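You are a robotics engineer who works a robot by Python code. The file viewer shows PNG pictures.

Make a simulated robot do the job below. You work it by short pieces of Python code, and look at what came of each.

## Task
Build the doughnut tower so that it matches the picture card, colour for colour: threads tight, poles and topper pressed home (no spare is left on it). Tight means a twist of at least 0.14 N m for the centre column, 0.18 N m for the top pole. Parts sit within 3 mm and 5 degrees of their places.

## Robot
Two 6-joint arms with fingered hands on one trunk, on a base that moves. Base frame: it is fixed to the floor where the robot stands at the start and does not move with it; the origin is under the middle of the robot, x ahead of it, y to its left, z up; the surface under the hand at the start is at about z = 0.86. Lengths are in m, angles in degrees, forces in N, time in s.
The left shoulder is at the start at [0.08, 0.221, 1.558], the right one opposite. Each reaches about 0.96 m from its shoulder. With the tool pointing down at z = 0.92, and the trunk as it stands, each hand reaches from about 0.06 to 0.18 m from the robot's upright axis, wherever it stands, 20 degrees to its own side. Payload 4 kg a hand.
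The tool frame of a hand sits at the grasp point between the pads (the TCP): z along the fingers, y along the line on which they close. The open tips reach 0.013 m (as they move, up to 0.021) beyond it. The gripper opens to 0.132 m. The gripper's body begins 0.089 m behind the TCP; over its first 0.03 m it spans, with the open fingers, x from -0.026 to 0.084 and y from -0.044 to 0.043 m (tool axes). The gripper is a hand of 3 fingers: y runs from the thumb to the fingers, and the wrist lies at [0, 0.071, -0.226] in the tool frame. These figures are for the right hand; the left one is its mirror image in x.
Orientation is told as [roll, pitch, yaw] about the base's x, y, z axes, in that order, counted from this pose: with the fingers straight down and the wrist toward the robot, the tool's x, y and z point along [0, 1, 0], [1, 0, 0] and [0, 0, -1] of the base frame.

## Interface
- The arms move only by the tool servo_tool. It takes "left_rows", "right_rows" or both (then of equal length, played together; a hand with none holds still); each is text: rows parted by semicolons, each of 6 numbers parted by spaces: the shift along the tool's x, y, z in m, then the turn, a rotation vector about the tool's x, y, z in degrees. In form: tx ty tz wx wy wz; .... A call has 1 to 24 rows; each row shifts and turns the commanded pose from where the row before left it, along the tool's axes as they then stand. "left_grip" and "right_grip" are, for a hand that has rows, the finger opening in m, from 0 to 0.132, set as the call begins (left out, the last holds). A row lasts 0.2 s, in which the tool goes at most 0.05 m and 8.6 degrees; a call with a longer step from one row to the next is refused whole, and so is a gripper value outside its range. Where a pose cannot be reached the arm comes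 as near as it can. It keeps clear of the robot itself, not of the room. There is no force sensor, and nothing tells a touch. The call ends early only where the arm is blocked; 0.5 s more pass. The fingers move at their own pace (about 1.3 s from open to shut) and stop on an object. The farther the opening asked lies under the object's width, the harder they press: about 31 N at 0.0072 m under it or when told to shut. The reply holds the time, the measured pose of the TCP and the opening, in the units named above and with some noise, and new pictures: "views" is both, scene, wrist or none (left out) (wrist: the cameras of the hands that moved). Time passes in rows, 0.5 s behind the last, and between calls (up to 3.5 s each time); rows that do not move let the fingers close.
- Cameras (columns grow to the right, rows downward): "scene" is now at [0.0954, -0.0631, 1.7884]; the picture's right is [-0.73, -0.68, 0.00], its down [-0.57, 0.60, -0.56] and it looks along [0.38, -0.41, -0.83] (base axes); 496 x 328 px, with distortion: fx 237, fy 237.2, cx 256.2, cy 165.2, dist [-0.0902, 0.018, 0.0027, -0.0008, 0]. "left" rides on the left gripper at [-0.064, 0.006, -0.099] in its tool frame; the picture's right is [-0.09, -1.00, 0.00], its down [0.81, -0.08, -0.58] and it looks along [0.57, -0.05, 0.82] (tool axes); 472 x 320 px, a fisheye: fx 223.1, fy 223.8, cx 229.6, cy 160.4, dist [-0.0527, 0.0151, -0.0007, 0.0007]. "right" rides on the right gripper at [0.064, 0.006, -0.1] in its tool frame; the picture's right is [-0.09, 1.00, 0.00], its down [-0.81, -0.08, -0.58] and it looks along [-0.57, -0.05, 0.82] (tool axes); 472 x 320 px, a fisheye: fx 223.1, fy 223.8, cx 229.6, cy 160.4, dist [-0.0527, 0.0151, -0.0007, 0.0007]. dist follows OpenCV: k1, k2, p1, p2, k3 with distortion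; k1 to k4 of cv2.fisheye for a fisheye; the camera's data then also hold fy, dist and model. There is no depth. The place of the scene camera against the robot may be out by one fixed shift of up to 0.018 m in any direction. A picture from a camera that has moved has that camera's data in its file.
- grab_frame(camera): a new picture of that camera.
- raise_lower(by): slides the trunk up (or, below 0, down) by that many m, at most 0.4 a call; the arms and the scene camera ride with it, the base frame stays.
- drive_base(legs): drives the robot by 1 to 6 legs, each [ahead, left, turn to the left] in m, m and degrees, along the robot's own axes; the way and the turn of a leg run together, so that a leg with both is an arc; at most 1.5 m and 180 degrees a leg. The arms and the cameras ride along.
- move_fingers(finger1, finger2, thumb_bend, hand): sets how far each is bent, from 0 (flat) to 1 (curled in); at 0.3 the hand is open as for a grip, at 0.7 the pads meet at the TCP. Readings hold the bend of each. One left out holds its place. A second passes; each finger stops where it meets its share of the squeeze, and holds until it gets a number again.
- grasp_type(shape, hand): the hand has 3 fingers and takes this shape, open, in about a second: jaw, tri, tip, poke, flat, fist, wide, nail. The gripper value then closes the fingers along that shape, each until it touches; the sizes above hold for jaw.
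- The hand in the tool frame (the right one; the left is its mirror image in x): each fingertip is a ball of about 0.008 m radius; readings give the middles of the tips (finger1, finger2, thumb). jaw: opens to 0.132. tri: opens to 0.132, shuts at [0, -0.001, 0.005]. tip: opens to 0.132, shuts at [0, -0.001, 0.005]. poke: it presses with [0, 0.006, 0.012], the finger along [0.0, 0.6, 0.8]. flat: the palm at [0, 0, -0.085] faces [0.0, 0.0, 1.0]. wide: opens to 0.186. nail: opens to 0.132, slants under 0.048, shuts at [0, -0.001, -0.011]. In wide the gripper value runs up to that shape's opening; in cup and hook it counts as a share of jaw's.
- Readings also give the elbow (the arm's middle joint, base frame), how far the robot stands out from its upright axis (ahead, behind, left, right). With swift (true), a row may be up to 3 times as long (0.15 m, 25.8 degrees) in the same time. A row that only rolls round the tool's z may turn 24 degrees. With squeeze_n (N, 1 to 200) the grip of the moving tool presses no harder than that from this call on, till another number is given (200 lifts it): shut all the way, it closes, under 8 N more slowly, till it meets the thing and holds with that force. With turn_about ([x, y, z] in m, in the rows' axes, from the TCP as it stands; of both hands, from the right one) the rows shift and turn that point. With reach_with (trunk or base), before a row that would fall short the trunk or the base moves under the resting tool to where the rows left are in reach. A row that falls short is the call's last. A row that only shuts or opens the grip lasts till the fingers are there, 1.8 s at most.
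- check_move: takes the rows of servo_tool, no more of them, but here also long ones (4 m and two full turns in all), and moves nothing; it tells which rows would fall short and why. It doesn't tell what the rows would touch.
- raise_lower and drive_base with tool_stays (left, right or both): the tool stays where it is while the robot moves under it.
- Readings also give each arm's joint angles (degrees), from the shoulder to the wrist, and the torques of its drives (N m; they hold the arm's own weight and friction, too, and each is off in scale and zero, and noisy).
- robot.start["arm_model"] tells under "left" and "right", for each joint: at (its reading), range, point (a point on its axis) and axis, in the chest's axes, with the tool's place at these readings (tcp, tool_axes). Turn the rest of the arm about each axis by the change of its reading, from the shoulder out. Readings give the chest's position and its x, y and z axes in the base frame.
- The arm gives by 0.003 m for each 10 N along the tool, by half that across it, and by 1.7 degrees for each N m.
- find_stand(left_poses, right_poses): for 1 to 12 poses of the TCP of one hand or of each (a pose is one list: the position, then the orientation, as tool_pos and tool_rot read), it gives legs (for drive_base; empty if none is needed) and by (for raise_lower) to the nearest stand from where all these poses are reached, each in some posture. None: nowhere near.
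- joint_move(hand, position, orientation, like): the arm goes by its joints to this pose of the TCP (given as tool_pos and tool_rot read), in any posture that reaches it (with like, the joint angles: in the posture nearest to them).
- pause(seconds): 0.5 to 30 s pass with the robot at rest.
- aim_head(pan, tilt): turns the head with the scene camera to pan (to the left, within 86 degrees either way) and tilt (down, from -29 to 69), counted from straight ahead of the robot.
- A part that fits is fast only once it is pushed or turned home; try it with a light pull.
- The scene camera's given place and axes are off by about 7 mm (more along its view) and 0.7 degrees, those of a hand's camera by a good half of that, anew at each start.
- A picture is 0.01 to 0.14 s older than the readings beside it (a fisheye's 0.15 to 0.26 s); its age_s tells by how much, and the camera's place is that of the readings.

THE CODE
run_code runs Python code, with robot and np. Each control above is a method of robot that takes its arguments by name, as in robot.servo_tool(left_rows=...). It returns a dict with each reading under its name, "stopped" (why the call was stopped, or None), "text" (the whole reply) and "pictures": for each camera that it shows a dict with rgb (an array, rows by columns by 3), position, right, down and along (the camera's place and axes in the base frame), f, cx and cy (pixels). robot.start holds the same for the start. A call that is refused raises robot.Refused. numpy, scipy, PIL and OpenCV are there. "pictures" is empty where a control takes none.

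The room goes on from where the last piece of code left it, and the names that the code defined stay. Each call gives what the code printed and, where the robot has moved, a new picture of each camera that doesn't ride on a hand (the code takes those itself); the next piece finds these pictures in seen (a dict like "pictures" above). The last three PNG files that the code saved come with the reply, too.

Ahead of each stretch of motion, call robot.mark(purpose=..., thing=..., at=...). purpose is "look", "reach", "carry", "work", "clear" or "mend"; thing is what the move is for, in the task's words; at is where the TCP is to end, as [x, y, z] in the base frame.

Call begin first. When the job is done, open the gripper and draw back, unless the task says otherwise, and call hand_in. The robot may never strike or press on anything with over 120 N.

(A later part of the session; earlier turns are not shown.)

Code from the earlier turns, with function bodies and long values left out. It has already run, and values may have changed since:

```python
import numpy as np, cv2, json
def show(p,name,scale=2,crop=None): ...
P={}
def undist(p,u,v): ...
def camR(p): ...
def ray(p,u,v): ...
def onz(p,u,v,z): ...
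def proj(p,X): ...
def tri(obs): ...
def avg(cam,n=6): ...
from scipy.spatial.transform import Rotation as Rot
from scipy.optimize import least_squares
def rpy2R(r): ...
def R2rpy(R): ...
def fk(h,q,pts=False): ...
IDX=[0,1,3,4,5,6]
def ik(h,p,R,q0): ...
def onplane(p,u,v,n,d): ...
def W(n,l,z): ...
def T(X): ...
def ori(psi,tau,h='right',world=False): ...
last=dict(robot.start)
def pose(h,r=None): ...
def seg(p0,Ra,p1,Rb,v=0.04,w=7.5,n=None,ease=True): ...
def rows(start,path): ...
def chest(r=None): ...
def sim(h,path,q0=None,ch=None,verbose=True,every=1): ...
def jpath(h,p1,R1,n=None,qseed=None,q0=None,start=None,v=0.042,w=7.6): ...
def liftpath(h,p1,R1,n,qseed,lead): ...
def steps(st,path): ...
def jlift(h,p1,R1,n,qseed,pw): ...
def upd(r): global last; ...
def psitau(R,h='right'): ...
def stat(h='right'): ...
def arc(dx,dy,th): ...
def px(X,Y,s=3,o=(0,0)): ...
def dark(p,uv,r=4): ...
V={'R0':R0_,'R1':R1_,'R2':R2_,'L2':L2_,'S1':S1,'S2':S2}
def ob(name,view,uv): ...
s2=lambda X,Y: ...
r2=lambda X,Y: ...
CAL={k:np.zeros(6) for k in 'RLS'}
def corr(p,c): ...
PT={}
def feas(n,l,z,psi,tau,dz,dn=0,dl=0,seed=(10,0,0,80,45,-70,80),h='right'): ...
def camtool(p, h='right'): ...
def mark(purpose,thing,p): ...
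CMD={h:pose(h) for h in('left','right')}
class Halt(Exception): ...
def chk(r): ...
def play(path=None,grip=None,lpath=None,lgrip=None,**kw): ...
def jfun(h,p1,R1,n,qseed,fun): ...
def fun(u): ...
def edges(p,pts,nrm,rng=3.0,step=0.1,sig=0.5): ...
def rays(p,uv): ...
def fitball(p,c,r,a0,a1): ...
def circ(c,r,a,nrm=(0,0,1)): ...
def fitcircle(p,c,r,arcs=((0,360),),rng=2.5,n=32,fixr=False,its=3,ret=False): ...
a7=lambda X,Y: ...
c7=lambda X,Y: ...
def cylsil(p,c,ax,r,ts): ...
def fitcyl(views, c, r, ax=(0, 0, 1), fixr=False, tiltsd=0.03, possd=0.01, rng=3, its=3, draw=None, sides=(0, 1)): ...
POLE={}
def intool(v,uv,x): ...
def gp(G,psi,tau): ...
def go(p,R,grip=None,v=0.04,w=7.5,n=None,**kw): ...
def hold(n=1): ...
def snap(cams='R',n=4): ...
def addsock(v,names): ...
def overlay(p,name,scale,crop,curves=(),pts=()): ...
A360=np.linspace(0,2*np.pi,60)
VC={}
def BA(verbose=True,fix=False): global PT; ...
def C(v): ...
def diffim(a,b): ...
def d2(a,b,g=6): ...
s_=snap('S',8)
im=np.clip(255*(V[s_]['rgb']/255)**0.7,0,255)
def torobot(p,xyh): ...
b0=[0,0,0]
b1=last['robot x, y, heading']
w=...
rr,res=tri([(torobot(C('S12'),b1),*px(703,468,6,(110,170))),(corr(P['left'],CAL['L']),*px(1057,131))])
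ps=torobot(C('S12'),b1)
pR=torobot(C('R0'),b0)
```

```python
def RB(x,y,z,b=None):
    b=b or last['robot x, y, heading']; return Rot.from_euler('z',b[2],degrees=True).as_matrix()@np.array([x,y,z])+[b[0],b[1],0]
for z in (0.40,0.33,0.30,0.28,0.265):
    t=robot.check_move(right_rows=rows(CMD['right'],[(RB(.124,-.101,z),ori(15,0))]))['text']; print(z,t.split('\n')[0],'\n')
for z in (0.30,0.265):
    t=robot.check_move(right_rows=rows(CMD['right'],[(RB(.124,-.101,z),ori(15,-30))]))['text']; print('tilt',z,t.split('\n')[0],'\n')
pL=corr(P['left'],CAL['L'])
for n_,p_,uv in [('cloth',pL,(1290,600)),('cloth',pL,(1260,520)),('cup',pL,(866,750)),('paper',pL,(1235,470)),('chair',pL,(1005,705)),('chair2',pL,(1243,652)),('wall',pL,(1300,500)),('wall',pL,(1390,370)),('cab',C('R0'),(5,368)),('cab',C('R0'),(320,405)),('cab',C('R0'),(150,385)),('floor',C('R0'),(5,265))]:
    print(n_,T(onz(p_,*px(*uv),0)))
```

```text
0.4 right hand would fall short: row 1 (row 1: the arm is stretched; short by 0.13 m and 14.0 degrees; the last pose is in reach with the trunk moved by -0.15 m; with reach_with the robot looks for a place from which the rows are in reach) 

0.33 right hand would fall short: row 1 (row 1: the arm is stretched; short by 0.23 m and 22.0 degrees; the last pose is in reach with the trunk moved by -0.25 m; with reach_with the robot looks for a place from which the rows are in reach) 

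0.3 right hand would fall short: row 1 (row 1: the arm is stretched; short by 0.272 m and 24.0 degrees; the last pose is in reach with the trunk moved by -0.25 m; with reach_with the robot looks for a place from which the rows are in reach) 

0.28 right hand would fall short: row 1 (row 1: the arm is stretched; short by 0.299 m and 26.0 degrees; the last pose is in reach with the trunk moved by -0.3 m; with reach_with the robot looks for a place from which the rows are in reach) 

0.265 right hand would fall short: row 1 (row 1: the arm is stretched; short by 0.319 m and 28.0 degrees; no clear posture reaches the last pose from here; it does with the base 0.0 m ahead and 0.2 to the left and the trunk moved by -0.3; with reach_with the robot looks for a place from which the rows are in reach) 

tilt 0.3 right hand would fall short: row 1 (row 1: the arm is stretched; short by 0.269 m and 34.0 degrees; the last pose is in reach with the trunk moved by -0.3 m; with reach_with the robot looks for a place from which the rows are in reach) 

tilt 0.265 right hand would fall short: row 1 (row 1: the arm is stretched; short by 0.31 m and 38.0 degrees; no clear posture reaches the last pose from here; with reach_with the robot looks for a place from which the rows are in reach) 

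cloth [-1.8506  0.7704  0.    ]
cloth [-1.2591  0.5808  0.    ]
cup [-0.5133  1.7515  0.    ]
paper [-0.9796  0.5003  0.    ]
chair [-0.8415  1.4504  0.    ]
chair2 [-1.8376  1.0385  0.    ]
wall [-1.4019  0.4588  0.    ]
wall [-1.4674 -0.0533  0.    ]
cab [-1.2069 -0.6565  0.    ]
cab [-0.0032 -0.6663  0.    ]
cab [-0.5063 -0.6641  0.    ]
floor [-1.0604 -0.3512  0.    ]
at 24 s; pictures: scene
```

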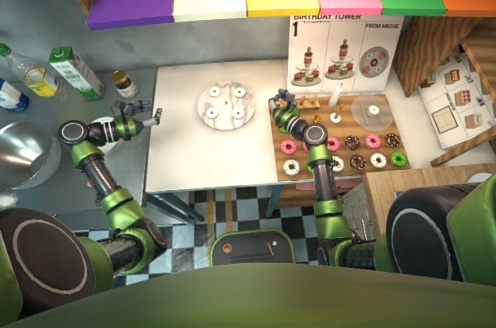

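```python
def ok(z,psi,tau,x=.124,y=-.101,h='right',roll=0):
    R=ori(psi,tau,h); R=R@Rot.from_euler('x',roll,degrees=True).as_matrix()
    t=robot.check_move(**{h+'_rows':rows(CMD[h],[(RB(x,y,z),R)])})['text'].split('\n')[0]
    return ('last pose is in reach with the trunk' in t) or ('another posture of the arm reaches' in t) or 'every row' in t,t
def thr(psi,tau,lo=0.2,hi=0.33,**k):
    o,t=ok(hi,psi,tau,**k)
    if not o: return None,t
    for i in range(7):
        m=(lo+hi)/2
        if ok(m,psi,tau,**k)[0]: hi=m
        else: lo=m
    return round(hi,4)
import time; t0=time.time()
print('0',thr(15,0),time.time()-t0)
print('tilt-20',thr(15,-20)); print('tilt 15',thr(15,15)); print('x .2',thr(15,0,x=0.2,y=-0.15))
print('left',thr(15,0,h='left'))
```

```text
0 0.2711 2.825566053390503
tilt-20 0.2752
tilt 15 0.2752
x .2 0.2711
left 0.2762
at 24 s; pictures: scene
```

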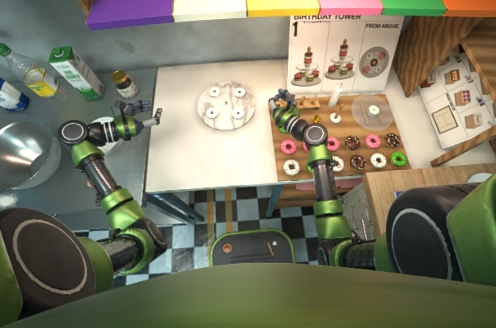

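```python
cp0,cR0=chest()
for v in [(.82,-.341,.975,-30,0),(.82,-.341,.934,-30,0),(.82,-.431,.934,-30,0),(.912,-.051,.934,-30,0),(.912,-.051,.934,-40,0),(.912,-.051,.97,-40,0),(.9,-.15,.934,-30,0),(.812,-.039,.934,-30,0)]:
    q,e,el,wr=feas(*v,0,seed=(0,30,0,60,30,-80,130)); print(v,np.round(q[IDX]),round(e,1),el,wr)
print('card TL',T(tri([(C('R2'),*px(532,8)),(C('S1'),*px(606,240))])[0]), 'one',T(tri([(C('R2'),*px(594,117)),(C('R6'),*px(827,58)),(C('R1'),*px(1016,42))])[0]))
pr=seg(*CMD['right'],W(.8195,-.3406,.975),ori(-30,0))
sim('right',pr,every=2)
print(robot.check_move(right_rows=rows(CMD['right'],pr))['text'])
```

```text
(0.82, -0.341, 0.975, -30, 0) [  5.  24.  88.  36. -92. 123.] 0.0 [ 0.4543 -0.3746  1.1079] [ 0.7846 -0.4023  1.2006]
(0.82, -0.341, 0.934, -30, 0) [  5.  22.  83.  36. -87. 119.] 0.0 [ 0.4463 -0.374   1.1034] [ 0.7846 -0.4023  1.1596]
(0.82, -0.431, 0.934, -30, 0) [ 15.  25.  80.  38. -91. 111.] 0.0 [ 0.4547 -0.407   1.1112] [ 0.7846 -0.4923  1.1596]
(0.912, -0.051, 0.934, -30, 0) [-22.  52.  31.  29. -54. 131.] 0.0 [ 0.566  -0.2386  1.2371] [ 0.8766 -0.1123  1.1596]
(0.912, -0.051, 0.934, -40, 0) [-23.  50.  36.  22. -51. 145.] 0.0 [ 0.5551 -0.2377  1.2223] [ 0.8665 -0.1052  1.1596]
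(0.912, -0.051, 0.97, -40, 0) [-23.  48.  45.  20. -58. 148.] 0.0 [ 0.5504 -0.2397  1.2149] [ 0.8665 -0.1052  1.1956]
(0.9, -0.15, 0.934, -30, 0) [-14.  40.  54.  30. -67. 129.] 0.0 [ 0.5309 -0.2943  1.1723] [ 0.8646 -0.2113  1.1596]
(0.812, -0.039, 0.934, -30, 0) [-27.  31.  69.  22. -67. 145.] 0.0 [ 0.471  -0.2565  1.1345] [ 0.7766 -0.1003  1.1596]
card TL [ 1.0096 -0.345   1.1316] one [ 1.0048 -0.3678  1.0548]
0 [  1.  -8. 100.  68. -44.  30.] err 0.0 elbow [ 0.258 -0.359  1.059] wrist [ 0.602 -0.365  1.035]
2 [  1.  -6. 104.  56. -47.  50.] err 0.0 elbow [ 0.267 -0.359  1.059] wrist [ 0.611 -0.363  1.066]
4 [  1.  -3. 106.  45. -55.  72.] err 0.0 elbow [ 0.291 -0.359  1.06 ] wrist [ 0.632 -0.362  1.105]
6 [  1.   3. 106.  38. -66.  90.] err 0.0 elbow [ 0.328 -0.36   1.064] wrist [ 0.663 -0.366  1.142]
8 [  2.  10. 103.  35. -77. 104.] err 0.0 elbow [ 0.373 -0.363  1.074] wrist [ 0.703 -0.375  1.172]
10 [  3.  17.  97.  35. -85. 114.] err 0.0 elbow [ 0.414 -0.368  1.088] wrist [ 0.742 -0.386  1.191]
12 [  5.  22.  91.  35. -90. 121.] err 0.0 elbow [ 0.444 -0.373  1.102] wrist [ 0.774 -0.398  1.199]
13 [  5.  24.  88.  36. -92. 123.] err 0.0 elbow [ 0.454 -0.374  1.108] wrist [ 0.784 -0.402  1.201]
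every row is in reach
right fingertips at the last pose, as now bent (base frame): [[0.717, -0.543, 0.973], [0.7, -0.526, 0.973], [0.707, -0.536, 0.976]]
at 24 s; pictures: scene
```

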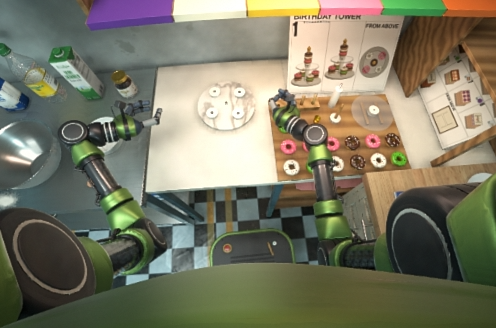

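```python
def topgrip(X,psi,z,y0=0.003):
    R=ori(psi,0); p=np.array([X[0],X[1],z])-y0*R[:,1]; return p,R
p,R=topgrip(W(.8195,-.3406,0),-30,0.973)
mark('reach','second pole',topgrip(W(.8195,-.3406,0),-30,0.934)[0])
go(p,R,0.026); stat()
k,l=snap('RL'); print(k)
overlay(C(k),'a.png',3,(0,0,472,320),[PT[n_][None] for n_ in('p2top','p3top','p4top','rackFL','rackFR','FL','FR','NL','NR','g0','tpbase')]); show(V[l],'b.png',3)
```

```text
right T [ 0.8201 -0.3372  0.9748] psi,tau,roll [-29.8   0.    0. ] err mm [-0.9  0.8  1.8] deg [-0.  -0.   0.2] gap 0.0266 q [4.5, 22.8, 0.0, 89.7, 35.5, -92.2, 123.3] chest z 1.4347 t 27.4
R13
at 27 s; pictures: scene, a.png, b.png
```

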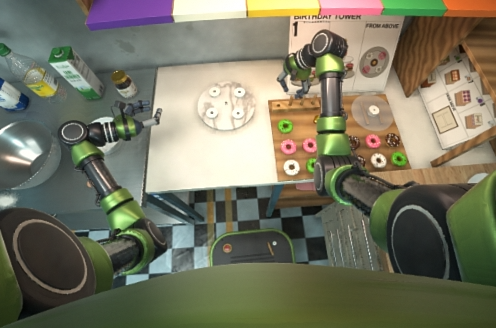

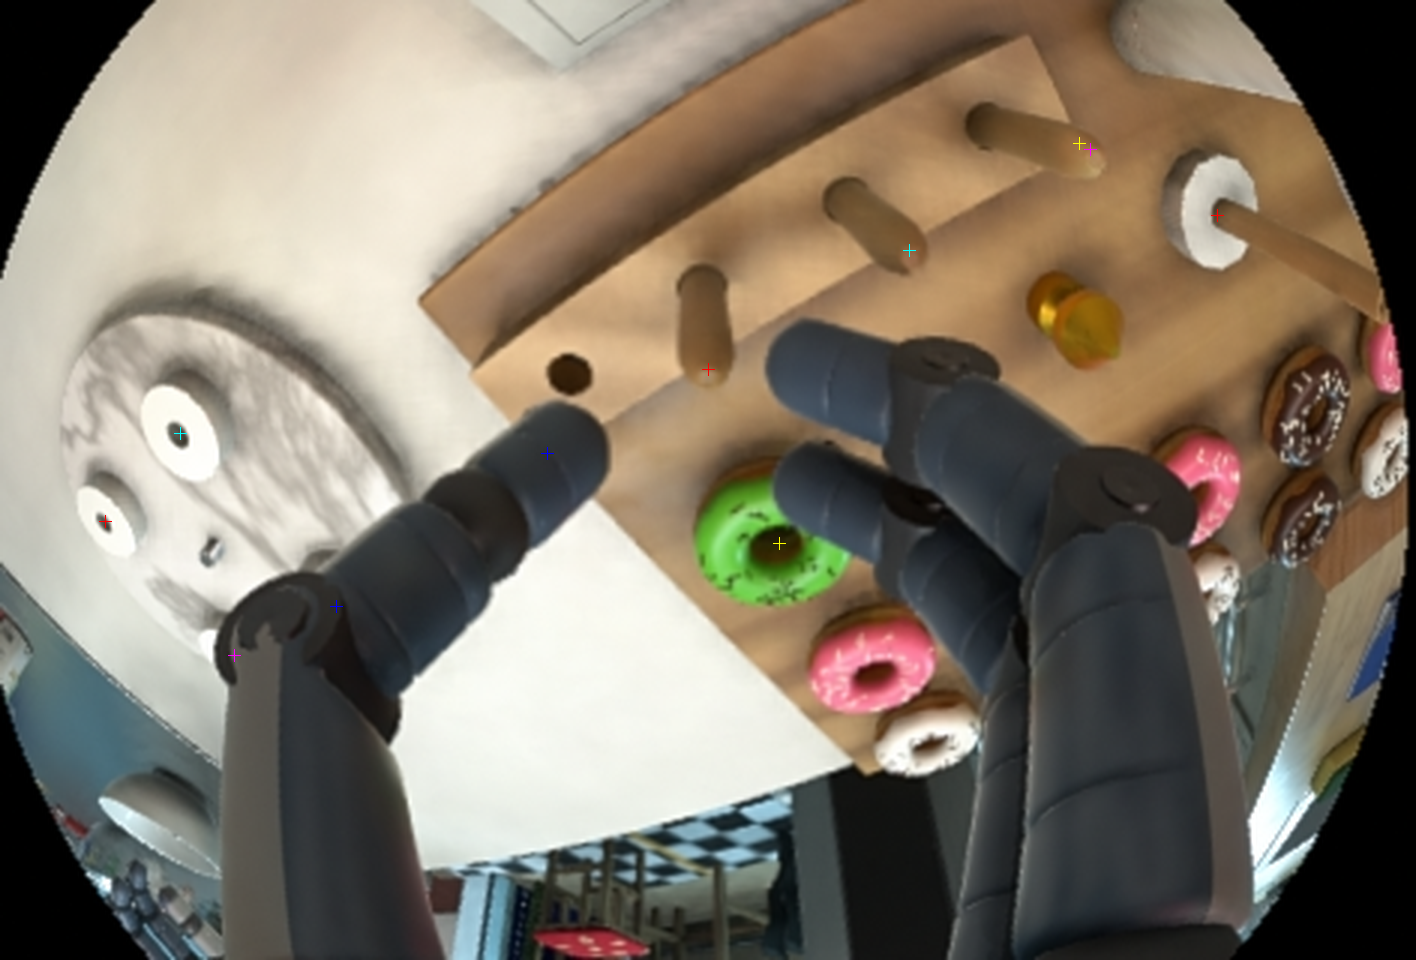

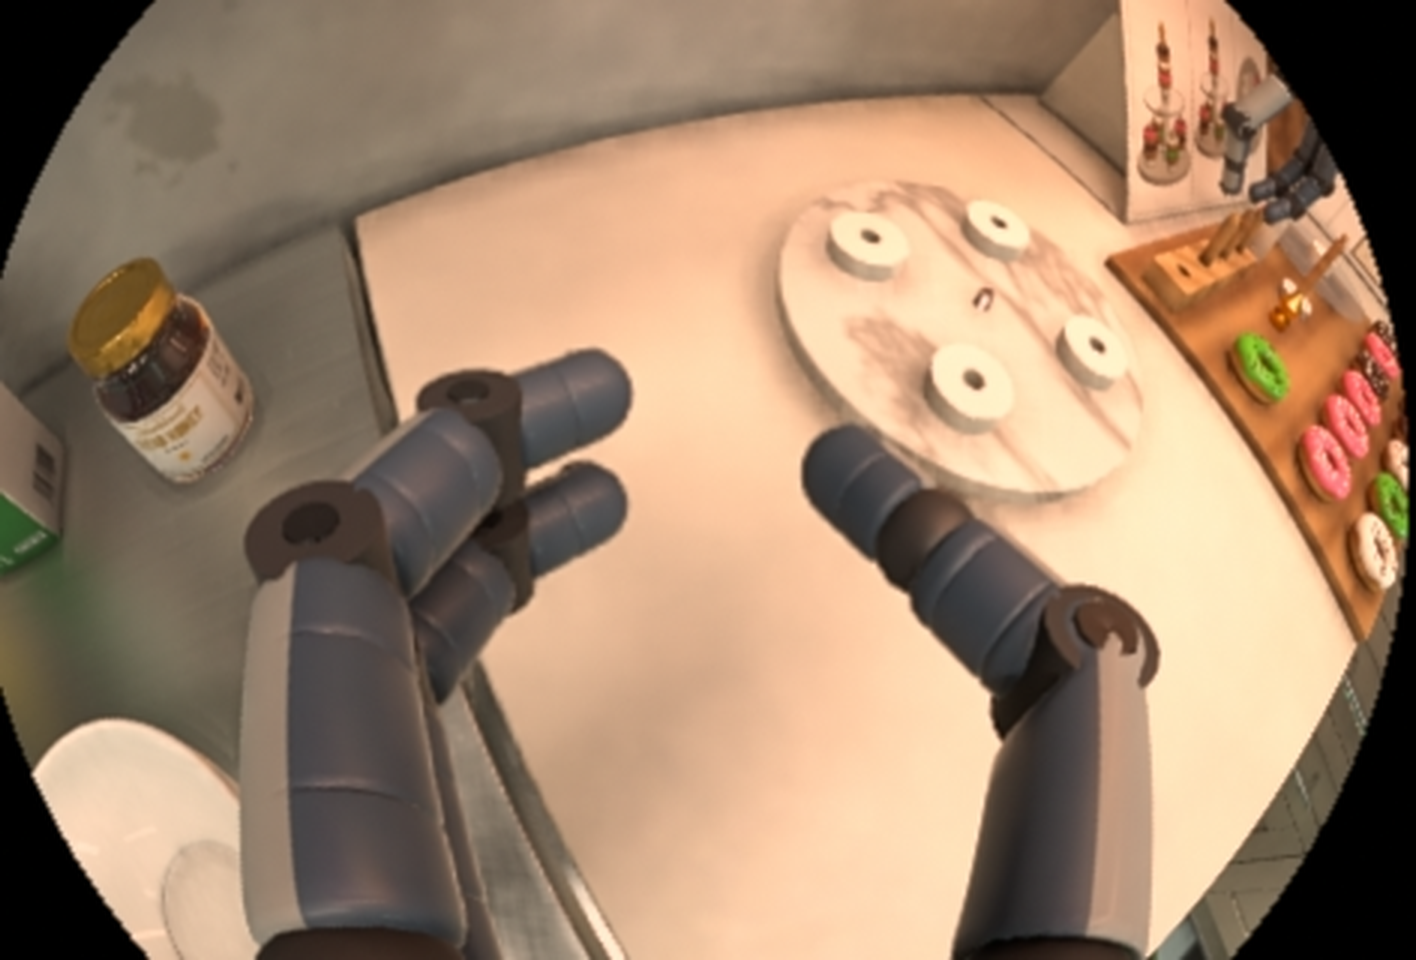

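```python
addsock('R13',['FL','FR']); addsock('R11',['FL','FR','NL','NR']); addsock('L11',['FL','FR','NL','NR']); addsock('L13',['FL','FR','NL','NR'])
PT['h1']=W(.8205,-.296,.8915)
for v in('R11','R13'):
    c,r_,sd=fitcircle(C(v),PT['h1'],0.0065,rng=3.5); print(v,T(c),r_,sd); ob('h1',v,proj(C(v),c)[0])
ob('trayBL','R13',px(418,300)); ob('rackFL','R11',px(613,713)); ob('rackFLb','R11',px(628,739)); ob('rackFR','R11',px(1239,623))
ob('tpbase','R13',px(1221,212)); ob('trayFL','R13',px(866,775)); ob('cardBL','R13',px(560,68))
ob('stud','R13',px(214,553)); ob('stud','R11',px(196,560)); ob('stud','R8',px(135,481))
BA(['FL','FR','NL','NR','h1','stud','trayBL','tpbase','trayFL','cardBL'])
for i,vs in [(2,[('R13',-.02,.01),('R2',-.02,.01),('R7',.008,.016),('R8',.012,.018)]),(3,[('R13',-.02,.01),('R2',-.02,.01),('R8',0.0,.016),('R7',.005,.016)]),(4,[('R13',-.02,.01),('R2',-.02,.01),('R8',-.02,.012),('R7',-.02,.012),('R11',-.02,.012)])]:
    c=PT['p%dtop'%i].copy(); c[2]=0.92
    c,ax,r_,sd=fitcyl([(C(v),a,b) for v,a,b in vs],c,0.0058,rng=2.5,tiltsd=0.01); POLE[i]=c
    print(i,T(c),np.degrees(T(ax)[:2]),r_,sd)
```

```text
R13 FL [-0.64  0.64] 5.66 0.07
R13 FR [-0.84  0.78] 5.87 0.05
R11 FL [-0.21 -0.32] 5.72 0.09
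R11 FR [-0.48 -0.46] 5.78 0.08
R11 NL [-0.26 -0.56] 5.76 0.06
R11 NR [-0.66 -1.07] 5.99 0.07
L11 FL [ 0.12 -0.23] 5.25 0.08
L11 FR [ 0.   -0.32] 5.13 0.12
L11 NL [0.22 0.17] 5.51 0.09
L11 NR [ 0.15 -0.15] 5.19 0.09
L13 FL [ 0.11 -0.28] 5.19 0.08
L13 FR [ 0.07 -0.34] 5.13 0.11
L13 NL [0.22 0.11] 5.48 0.08
L13 NR [ 0.15 -0.19] 5.09 0.08
R11 [ 0.8214 -0.2951  0.8915] 0.006668905257328197 0.12784577118174878
R13 [ 0.819  -0.2937  0.8915] 0.006633111711105594 0.11873068570994304
R [-0.5 -0.8 12.9] [-0.38  0.13 -0.22] sd [0.7 0.5 0.7]
L [-3.3 -1.3  1.9] [-0.18 -0.48  0.12] sd [1.3 1.3 1.4]
S [13.9  1.4 -4.9] [-0.11  0.26  0.47] sd [3.7 3.4 2.3]
FL [ 0.9127 -0.0507  0.8892] [0.7 0.7 0.7] [('S3', 0.2), ('R8', 0.3), ('R13', 0.5), ('R11', 0.1), ('L11', 0.1), ('L13', 0.1)]
FR [ 0.9006 -0.1499  0.8893] [0.6 0.6 0.7] [('S3', 0.1), ('R8', 0.4), ('R13', 0.4), ('R11', 0.1), ('L11', 0.1), ('L13', 0.1)]
NL [ 0.8133 -0.0391  0.889 ] [0.6 0.6 0.7] [('S7', 0.1), ('S3', 0.1), ('R8', 0.1), ('R11', 0.1), ('L11', 0.2), ('L13', 0.1)]
NR [ 0.8012 -0.1382  0.889 ] [0.6 0.6 0.7] [('S7', 0.1), ('S3', 0.0), ('R8', 0.2), ('R11', 0.4), ('L11', 0.1), ('L13', 0.0)]
cardBL [ 0.8925 -0.3425  0.8661] [0.8 0.7 1.5] [('R2', 0.6), ('S2', 0.2), ('L2', 0.6), ('R13', 0.3)]
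h1 [ 0.8205 -0.2955  0.8941] [0.6 0.6 0.8] [('R11', 0.1), ('R13', 0.1)]
stud [ 0.858  -0.0941  0.8854] [0.7 0.7 0.7] [('L7', 0.4), ('R1', 0.9), ('L3', 0.6), ('R13', 2.4), ('R11', 0.1), ('R8', 0.0)]
tpbase [ 0.7536 -0.5095  0.8837] [0.8 0.9 0.8] [('R2', 0.1), ('R1', 0.8), ('S2', 0.1), ('S1', 0.7), ('R7', 0.5), ('R13', 0.1)]
trayBL [ 0.8652 -0.2608  0.8686] [0.6 0.6 0.8] [('S1', 0.4), ('L2', 0.6), ('R7', 0.9), ('R6', 0.4), ('L7', 0.9), ('R13', 0.1)]
trayFL [ 0.5267 -0.2578  0.8662] [0.7 1.  1.5] [('R0', 0.9), ('R1', 0.4), ('S2', 0.6), ('S1', 0.6), ('R13', 2.8)]
2 [ 0.8202 -0.3407  0.92  ] [-0.7525  0.0712] 0.005846068891525409 0.4261118394790986
3 [ 0.8194 -0.3854  0.92  ] [ 0.3605 -0.0956] 0.00590850701024968 0.3211579100744873
4 [ 0.8194 -0.4301  0.92  ] [0.3313 0.0225] 0.005825923095646976 0.5548362881738974
at 27 s; pictures: none, as the robot has not moved
```

```python
p,R=topgrip(W(.8203,-.3407,0),-30,0.934)
go(p,R,v=0.018); stat()
ka=snap('R')
play(hold(),0.0,squeeze_n=8); stat(); print(last['right_fingertips'])
kb=snap('R')
mark('carry','second pole',W(.9127,-.0507,.934))
go(p+[0,0,0.010],R,n=2); stat(); print(last['right_fingertips'])
kc=snap('R')
def tiles(ks,name,scale,crop):
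    ims=[np.asarray(V[k]['rgb'] if isinstance(k,str) else k['rgb'])[crop[1]:crop[3],crop[0]:crop[2]] for k in ks]
    show(np.concatenate(ims,1),name,scale)
tiles([ka,kb,kc],'a.png',5,(180,70,285,200))
```

```text
right T [ 0.8208 -0.3397  0.9348] psi,tau,roll [-29.8   0.    0. ] err mm [-1.  -1.6  0.8] deg [0.  0.  0.2] gap 0.0266 q [4.7, 21.7, 0.0, 84.7, 35.6, -87.2, 119.6] chest z 1.4347 t 28.5
right T [ 0.8207 -0.3397  0.9346] psi,tau,roll [-29.8   0.    0.1] err mm [-1.1 -1.6  0.6] deg [-0.09  0.05  0.2 ] gap 0.0032 q [4.7, 21.6, 0.0, 84.7, 35.6, -87.2, 119.6] chest z 1.4347 t 30.3
[[0.0115, 0.006, 0.0044], [-0.0119, 0.0077, 0.0054], [0.0007, -0.0101, 0.0034]]
right T [ 0.8218 -0.3384  0.9435] psi,tau,roll [-29.8   0.    0.1] err mm [ 0.  -0.3 -0.5] deg [-0.09  0.05  0.2 ] gap 0.0029 q [4.6, 21.9, 0.0, 86.0, 35.5, -88.4, 120.5] chest z 1.4347 t 31.2
[[0.0111, 0.0039, 0.005], [-0.0119, 0.0077, 0.0054], [0.0007, -0.0101, 0.0034]]
at 31 s; pictures: scene, a.png
```

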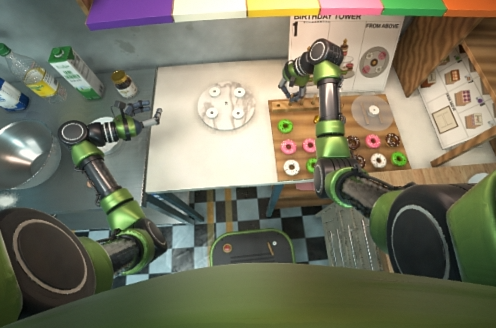

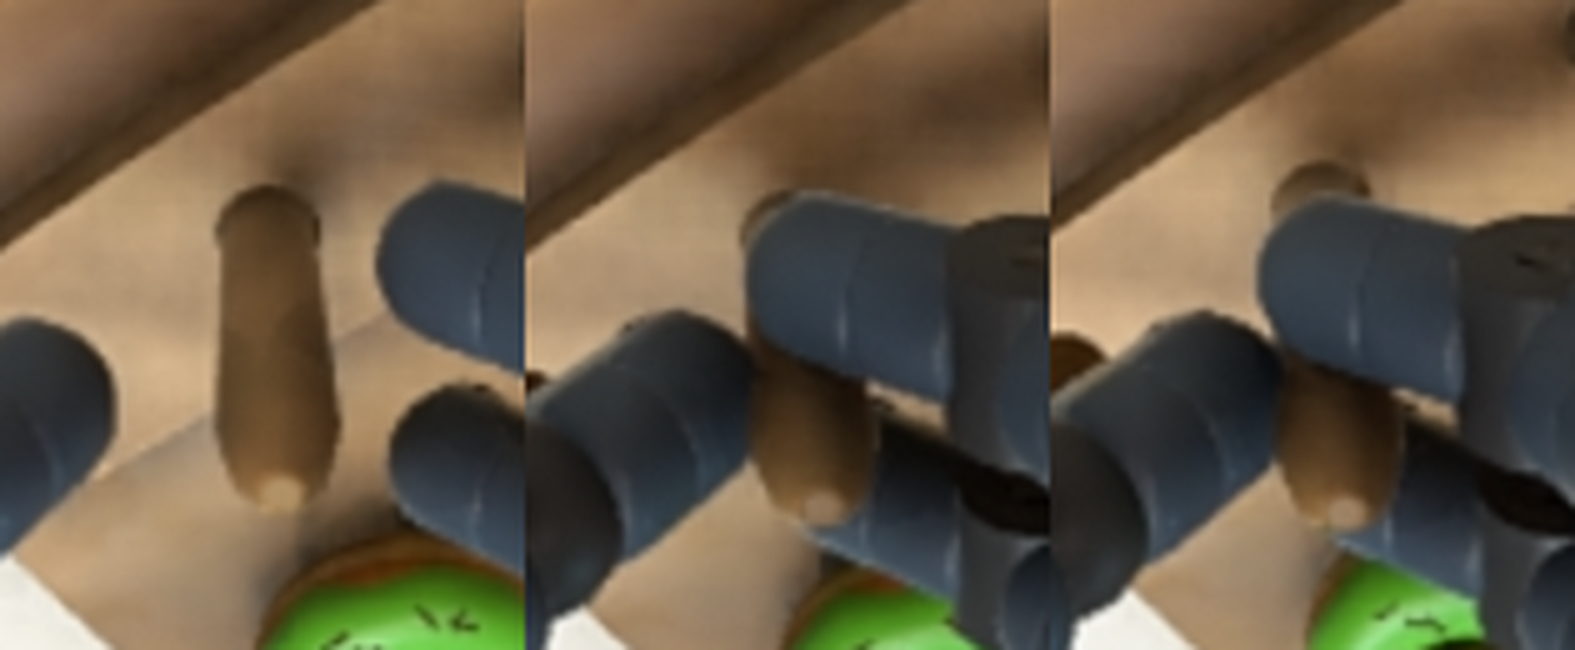

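```python
kd=snap('R')
upd(robot.pause(seconds=1.0)); stat(); print(last['right_fingertips'],last['right_bend'])
ke,le=snap('RL')
tiles([kc,kd,ke],'a.png',5,(180,70,285,200)); show(V[le],'b.png',10,(370,20,472,120))
```

```text
right T [ 0.822  -0.3382  0.9436] psi,tau,roll [-29.8   0.    0.1] err mm [ 0.2 -0.1 -0.4] deg [-0.09  0.05  0.2 ] gap 0.0027 q [4.5, 21.9, 0.0, 85.9, 35.5, -88.4, 120.6] chest z 1.4347 t 32.2
[[0.0117, 0.0039, 0.0043], [-0.0119, 0.0077, 0.0054], [0.0007, -0.0101, 0.0034]] [0.72, 0.71, 0.68]
at 32 s; pictures: scene, a.png, b.png
```

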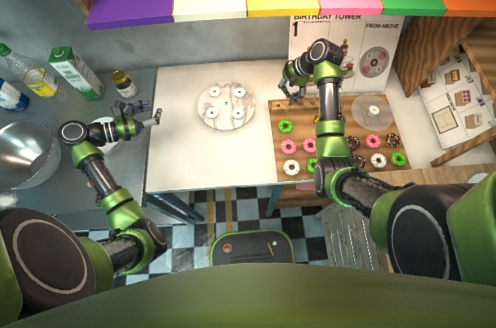

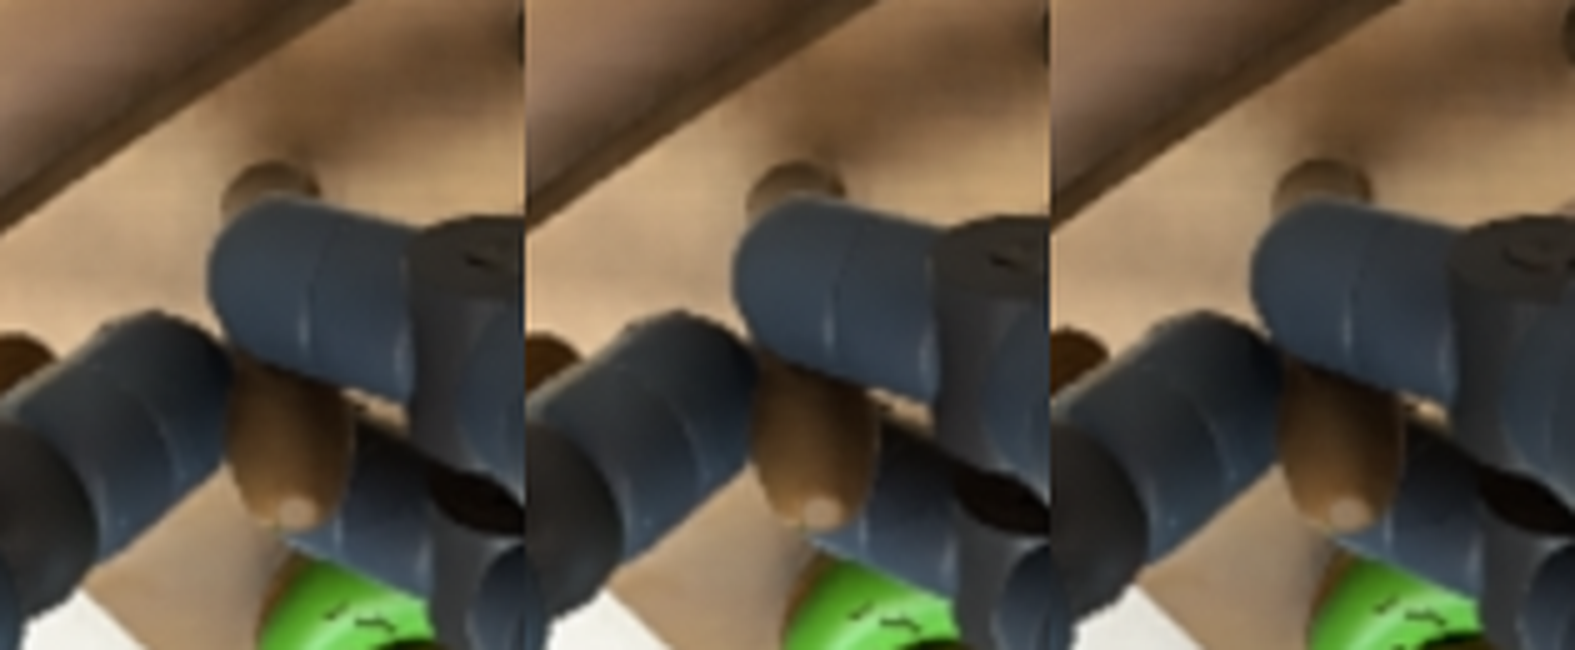

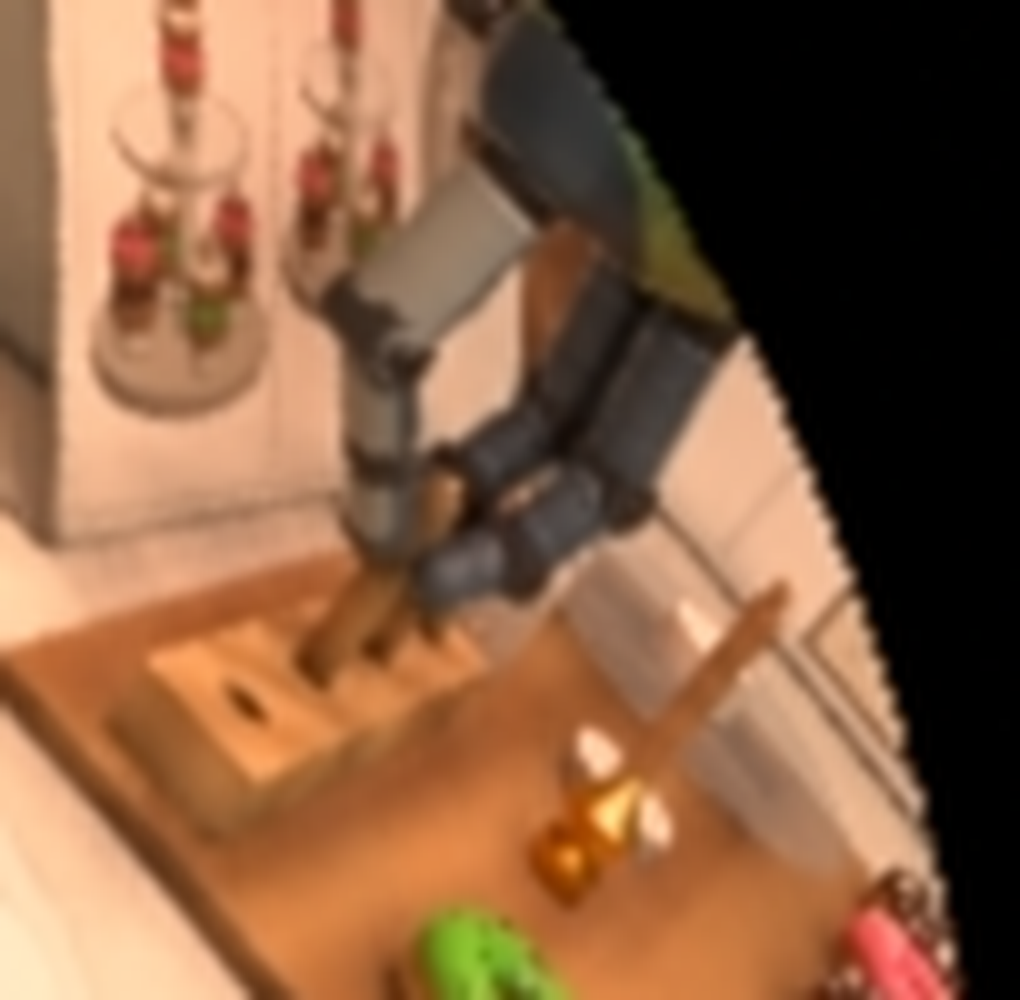

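```python
from scipy.interpolate import CubicSpline, PchipInterpolator
def via(wps,v=0.04,w=7.5,start=None,nmax=24,vend=None):
    # smooth path through way points (p,R); eased at both ends
    pts=[start or CMD['right']]+list(wps)
    d=[max(np.linalg.norm(b[0]-a[0])/v,np.degrees(Rot.from_matrix(a[1].T@b[1]).magnitude())/w,1.0) for a,b in zip(pts,pts[1:])]
    d=[x+0.6 for x in d]
    s=np.r_[0,np.cumsum(d)]
    Pp=PchipInterpolator(np.r_[-1,s,s[-1]+1],np.array([pts[0][0]]+[a[0] for a in pts]+[pts[-1][0]]))
    R0_=pts[0][1]; rv=np.array([Rot.from_matrix(a[1]@R0_.T).as_rotvec() for a in pts])
    Pr=PchipInterpolator(np.r_[-1,s,s[-1]+1],np.vstack([rv[:1],rv,rv[-1:]]))
    for n in range(int(np.ceil(s[-1])),80):
        out=[(Pp(u),Rot.from_rotvec(Pr(u)).as_matrix()@R0_) for u in np.linspace(0,s[-1],n+1)[1:]]
        a,b=steps(pts[0],out)
        if a<0.0485 and b<8.4: return out
def run(path,grip=None,**kw):
    r=None
    while path:
        m=len(path) if len(path)<=24 else (len(path)+1)//2
        r=play(path[:m],grip,**kw); path=path[m:]; grip=None
    return r
p0,R=CMD['right']
pa=p0+[0,0,0.03]
pb,Rb=topgrip(PT['FL'],-35,0.934+0.019+0.012)
path=via([(pa,R),(pb+W(-0.01,-0.03,0.008),Rb),(pb,Rb)],v=0.03)
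for a,b in path: print(T(a))
run(path); stat(); print(last['right_fingertips'])
k,l=snap('RL'); print(k)
overlay(C(k),'a.png',6,(130,40,330,210),[circ(PT['FL'],0.0058,A360)]); overlay(C(l),'b.png',10,(250,0,380,110),[circ(PT['FL'],0.0058,A360)])
```

```text
[ 0.8218 -0.3381  0.9645]
[ 0.8221 -0.3372  0.974 ]
[ 0.8253 -0.327   0.974 ]
[ 0.8314 -0.3075  0.974 ]
[ 0.8399 -0.2807  0.9739]
[ 0.85   -0.2487  0.9739]
[ 0.8611 -0.2136  0.9738]
[ 0.8726 -0.1776  0.9736]
[ 0.8837 -0.1427  0.9735]
[ 0.8938 -0.1112  0.9733]
[ 0.9023 -0.085   0.9731]
[ 0.9097 -0.0624  0.97  ]
[ 0.9145 -0.0483  0.965 ]
right T [ 0.9161 -0.0461  0.9655] psi,tau,roll [-35.1   0.   -0.1] err mm [1.7 2.2 0.5] deg [ 0.08 -0.06 -0.1 ] gap 0.0027 q [-22.9, 49.0, 0.0, 43.1, 23.5, -58.6, 141.8] chest z 1.4354 t 35.9
[[0.0117, 0.0039, 0.0043], [-0.0118, 0.0061, 0.0048], [0.0002, -0.0094, 0.002]]
R19
at 36 s; pictures: scene, a.png, b.png
```

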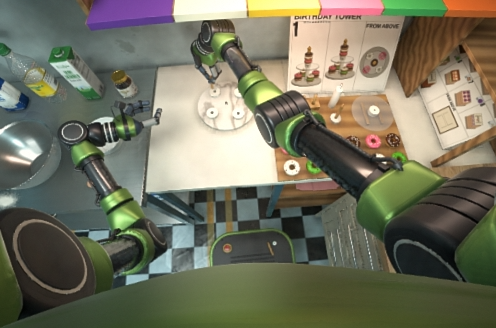

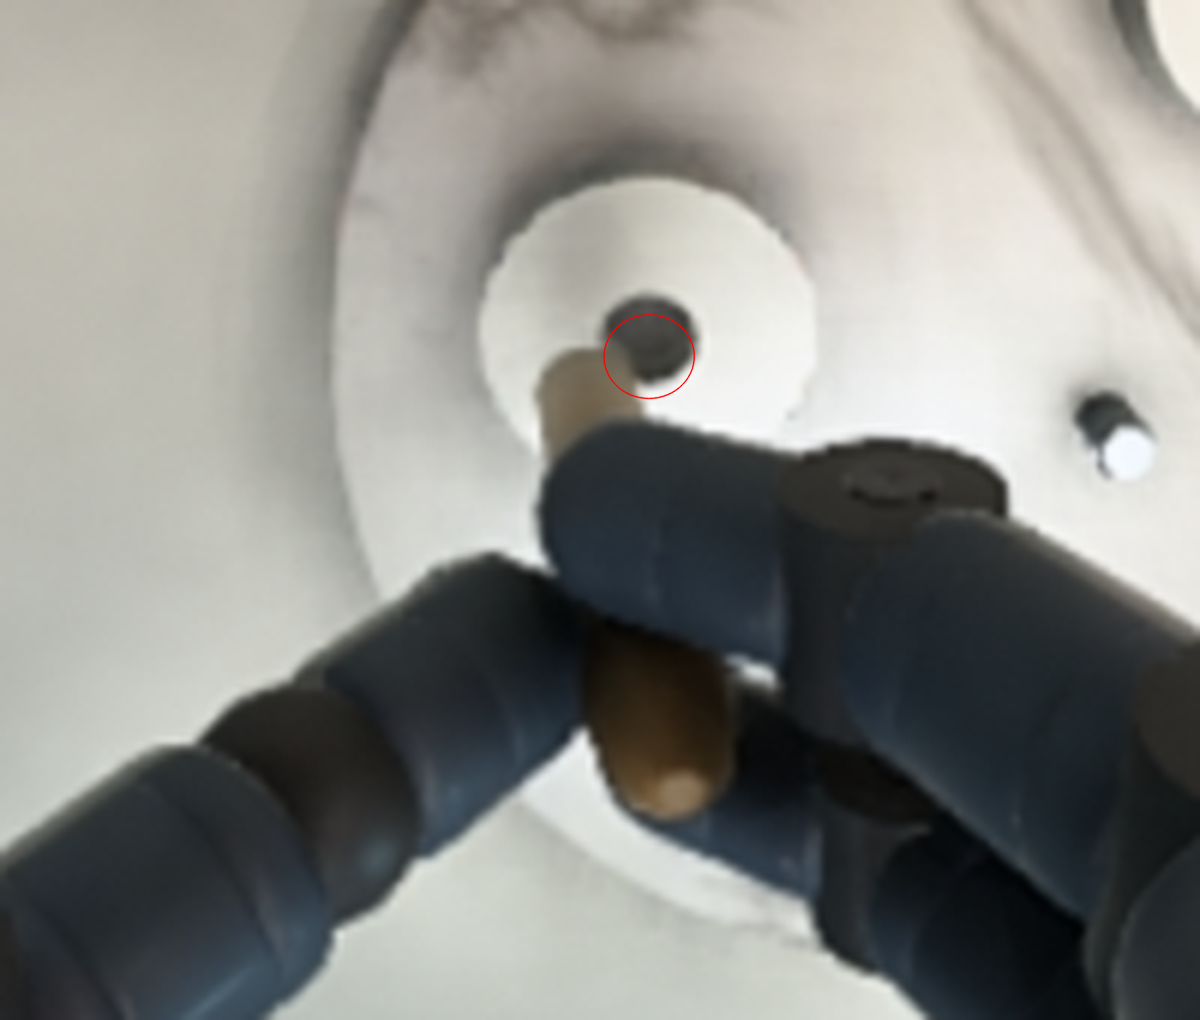

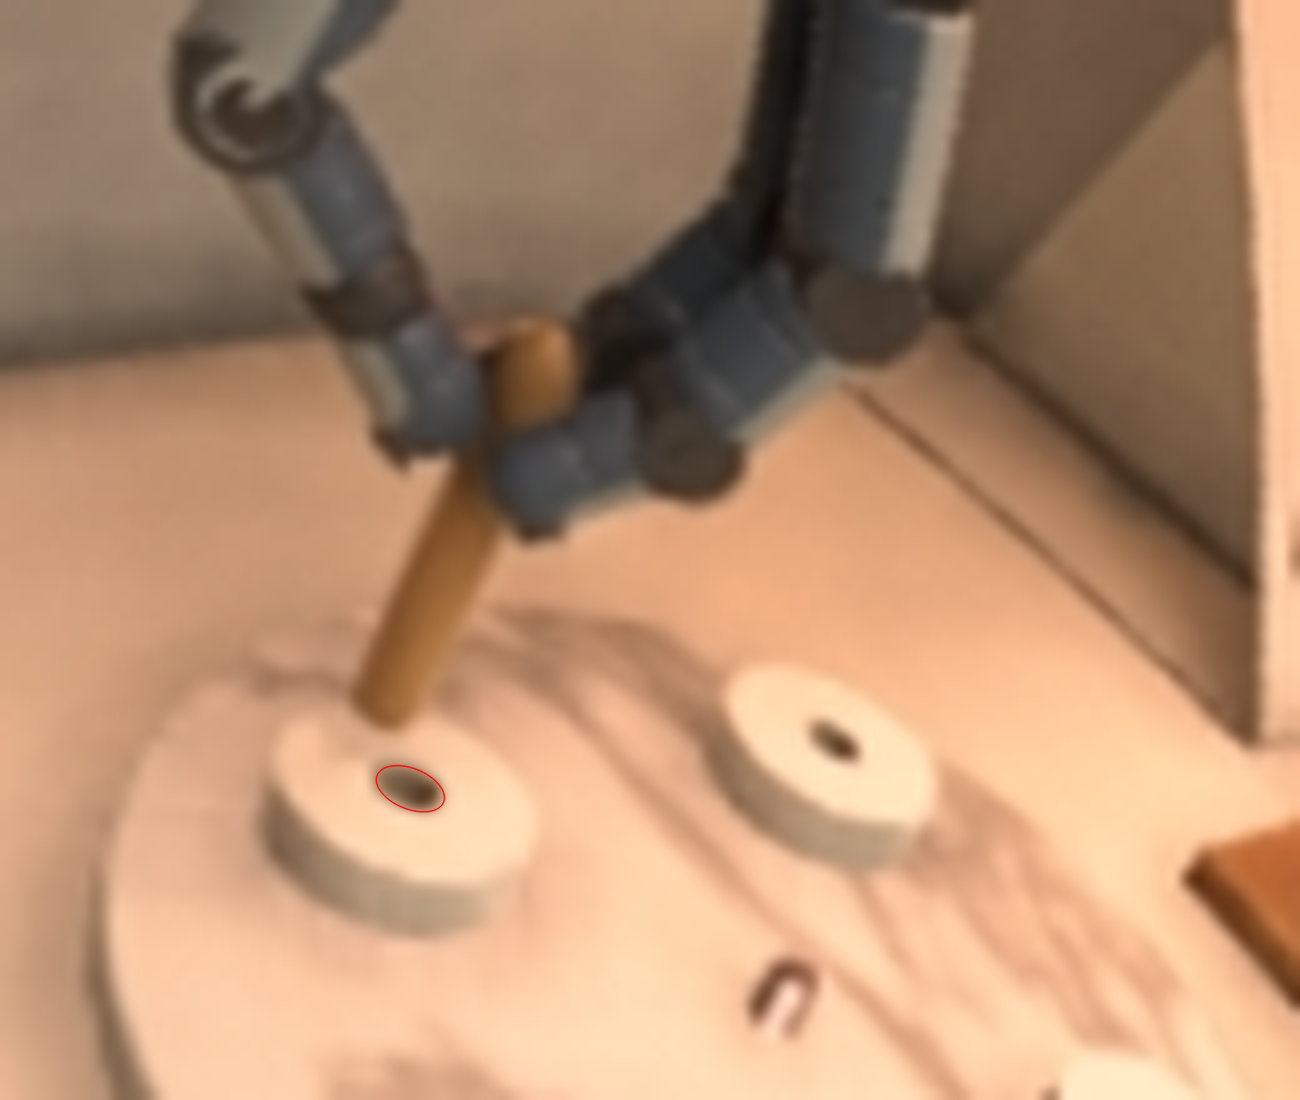

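```python
def localize(v,names,r=0.0057,rng=4,verbose=True):
    VC.pop(v,None); p=C(v); o=[]
    for nm in names:
        arcs=((0,360),)
        if isinstance(nm,tuple): nm,arcs=nm
        c,r_,sd=fitcircle(p,PT[nm],r if v[0]=='R' else 0.0052,arcs=arcs,rng=rng,its=4)
        if sd<0.35 and abs(r_-0.0055)<0.0009: o.append((PT[nm],proj(p,c)[0]))
        elif verbose: print('rej',v,nm,round(sd,2),round(r_,4))
    if not o: return
    X=np.array([a for a,b in o]);U=np.array([b for a,b in o])
    s=least_squares(lambda x:np.r_[((proj(corr(V[v],CAL[v[0]]+x),X)-U)/0.25).ravel(),x/np.array([.001]*3+[.002]*3)],np.zeros(6),x_scale=1e-3)
    VC[v]=s.x
    if verbose: print(v,'view corr mm',T(camR(V[v])@s.x[:3]*1000).round(1),np.degrees(s.x[3:]).round(2),'res',np.abs(s.fun[:-6]).max().round(1))
k,l=snap('RL'); print(k)
localize(k,['FL','FR']); localize(l,['FL','FR','NL','NR'])
B,res=tri([(C(k),*px(590,390,6,(130,40))),(C(l),*px(383,705,10,(250,0)))]); print('B',T(B),res)
Tp,res=tri([(C(k),*px(680,792,6,(130,40))),(C(l),*px(547,325,10,(250,0)))]); print('tip',T(Tp),res,np.linalg.norm(Tp-B))
ax=(Tp-B)/np.linalg.norm(Tp-B); print(np.degrees(T(ax)))
dr=[]
c,ax,r_,sd=fitcyl([(C(k),0.002,0.012),(C(k),0.060,0.066),(C(l),0.003,0.042)],B,0.0058,ax=ax,tiltsd=0.1,draw=dr,rng=2.5); print(T(c),np.degrees(T(ax)),r_,sd)
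overlay(C(k),'a.png',7,(170,60,290,190),cylsil(C(k),c,ax,r_,np.linspace(0,.068,10))+[circ(PT['FL'],0.0058,A360),circ(c,r_,A360,ax),(c+0.079*ax)[None]],[e for p_,e in dr if p_['rgb'] is V[k]['rgb']])
overlay(C(l),'b.png',12,(265,20,335,100),cylsil(C(l),c,ax,r_,np.linspace(0,.068,10))+[circ(PT['FL'],0.0058,A360),circ(c,r_,A360,ax),(c+0.079*ax)[None]])
```

```text
R20
rej R20 FL 0.53 0.006
R20 view corr mm [-1.3  0.8  0.1] [-0.06 -0.01  0.03] res 0.3
L20 view corr mm [-0.1 -0.2 -0.1] [-0.02  0.    0.06] res 0.5
B [ 0.9172 -0.0445  0.9043] [array([-0.7, -0.1]), array([0.3, 0.1])]
tip [ 0.9127 -0.0489  0.9791] [array([-2.6, -0.4]), array([0.8, 0.2])] 0.07510069423960701
[-3.4426 -3.3561 57.0937]
[ 0.9197 -0.0459  0.9043] [-4.6349 -3.4615 57.003 ] 0.005579709740029582 0.4481336438382351
at 36 s; pictures: a.png, b.png
```

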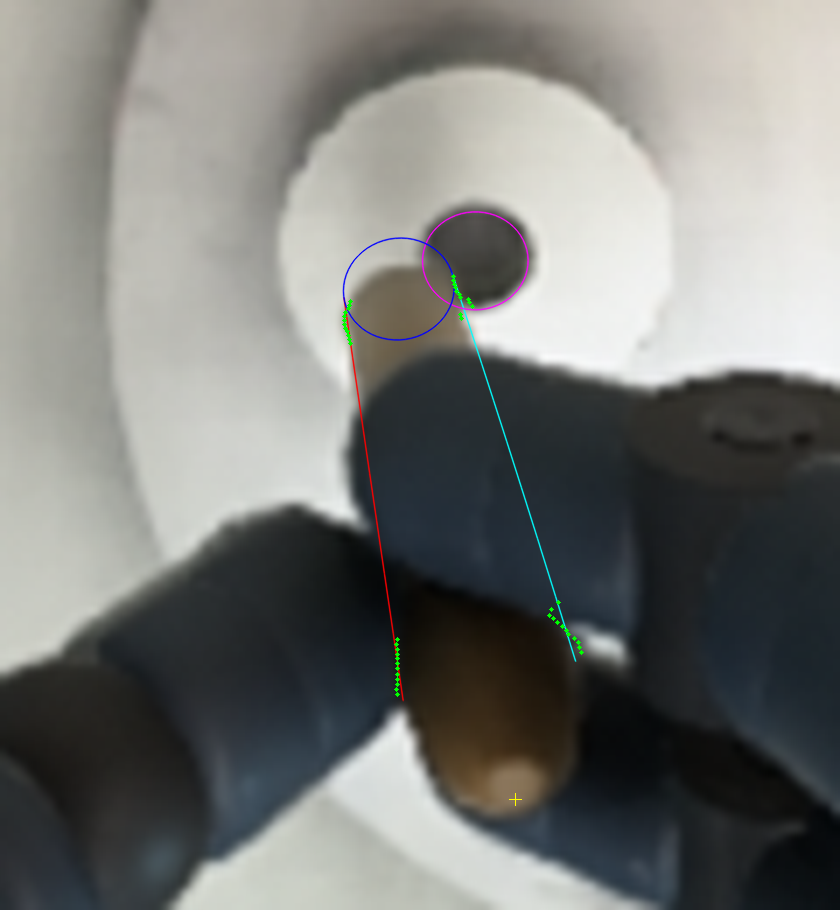

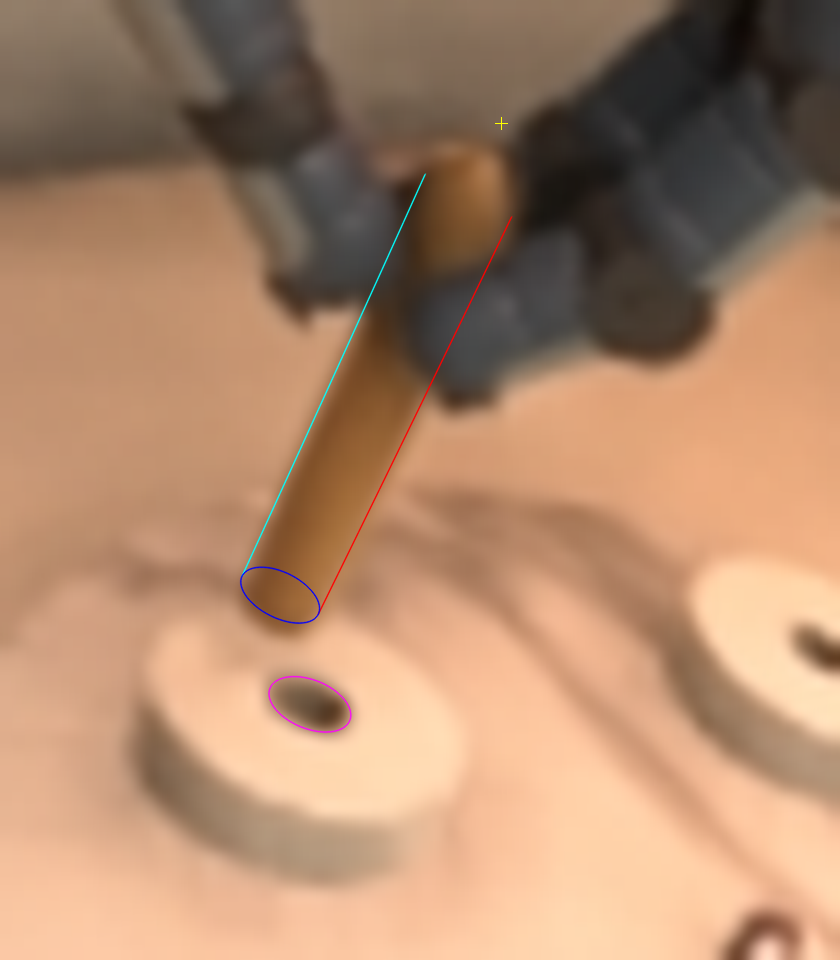

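```python
def fitmodel(model,x0,prior_sd,its=3,rng=3,pts=None,sig=0.3):
    # model(x) -> list of (cam, Nx3 curve); pts(x) -> list of (cam, X, uv, sd)
    x0=np.array(x0,float); x=x0.copy()
    for it in range(its):
        E=[]
        for p,X in model(x):
            uv=proj(p,X); tg=np.gradient(uv,axis=0); nv=np.stack([tg[:,1],-tg[:,0]],1); nv/=np.linalg.norm(nv,axis=1)[:,None]
            e,stg=edges(p,uv,nv,rng if it==0 else min(rng,2)); E.append((e,nv,np.clip(stg/12,0.05,1)))
        def f(x):
            o=[((proj(p,X)-e)*nv).sum(1)*w/sig for (p,X),(e,nv,w) in zip(model(x),E)]
            if pts: o+=[(proj(p,X)[0]-uv)/sd for p,X,uv,sd in pts(x)]
            return np.concatenate(o+[(x-x0)/np.array(prior_sd)])
        s=least_squares(f,x,loss='soft_l1',x_scale=1e-3); x=s.x
    return x,[round(float(np.sqrt(np.mean((((proj(p,X)-e)*nv).sum(1))**2))),2) for (p,X),(e,nv,w) in zip(model(x),E)],E
def arcto(p,c,r,half=70,ax=(0,0,1),away=False,n=14,off=0):
    # arc of a circle on the side facing the camera (or away from it)
    ax=np.array(ax,float); d=p['position']-c; d-=ax*(d@ax); d/=np.linalg.norm(d); d=-d if away else d; e=np.cross(ax,d)
    a=np.radians(np.linspace(-half,half,n)+off); return c+r*(np.outer(np.cos(a),d)+np.outer(np.sin(a),e))
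for v,nm in(('R8','FR'),('R7','NR'),('R13','FR'),('R11','FR')):
    print(v,fitcircle(C(v),PT[nm],0.021,rng=3))
VC.pop(k,None)
def locrim(v,items,rng=4,verbose=True):
    def model(x):
        p=corr(V[v],CAL[v[0]]+x); return [(p,circ(PT[nm],r,np.radians(np.linspace(a0,a1,16)))) for nm,r,a0,a1 in items]
    x,res,E=fitmodel(model,np.zeros(6),[.0012]*3+[.002]*3,rng=rng,its=4); VC[v]=x
    if verbose: print(v,'view corr mm',T(camR(V[v])@x[:3]*1000).round(1),np.degrees(x[3:]).round(2),res)
```

```text
R8 (array([ 0.833 , -0.3713,  0.8893]), np.float64(0.021716266241101123), np.float64(0.1922895273853699))
R7 (array([ 0.7403, -0.3344,  0.889 ]), np.float64(0.02188721261560342), np.float64(0.28384258865144807))
R13 (array([ 0.8343, -0.3704,  0.8893]), np.float64(0.02191725295676303), np.float64(0.13975254956756147))
R11 (array([ 0.8339, -0.3709,  0.8893]), np.float64(0.021854241382334813), np.float64(0.2348032803743319))
at 36 s; pictures: none, as the robot has not moved
```

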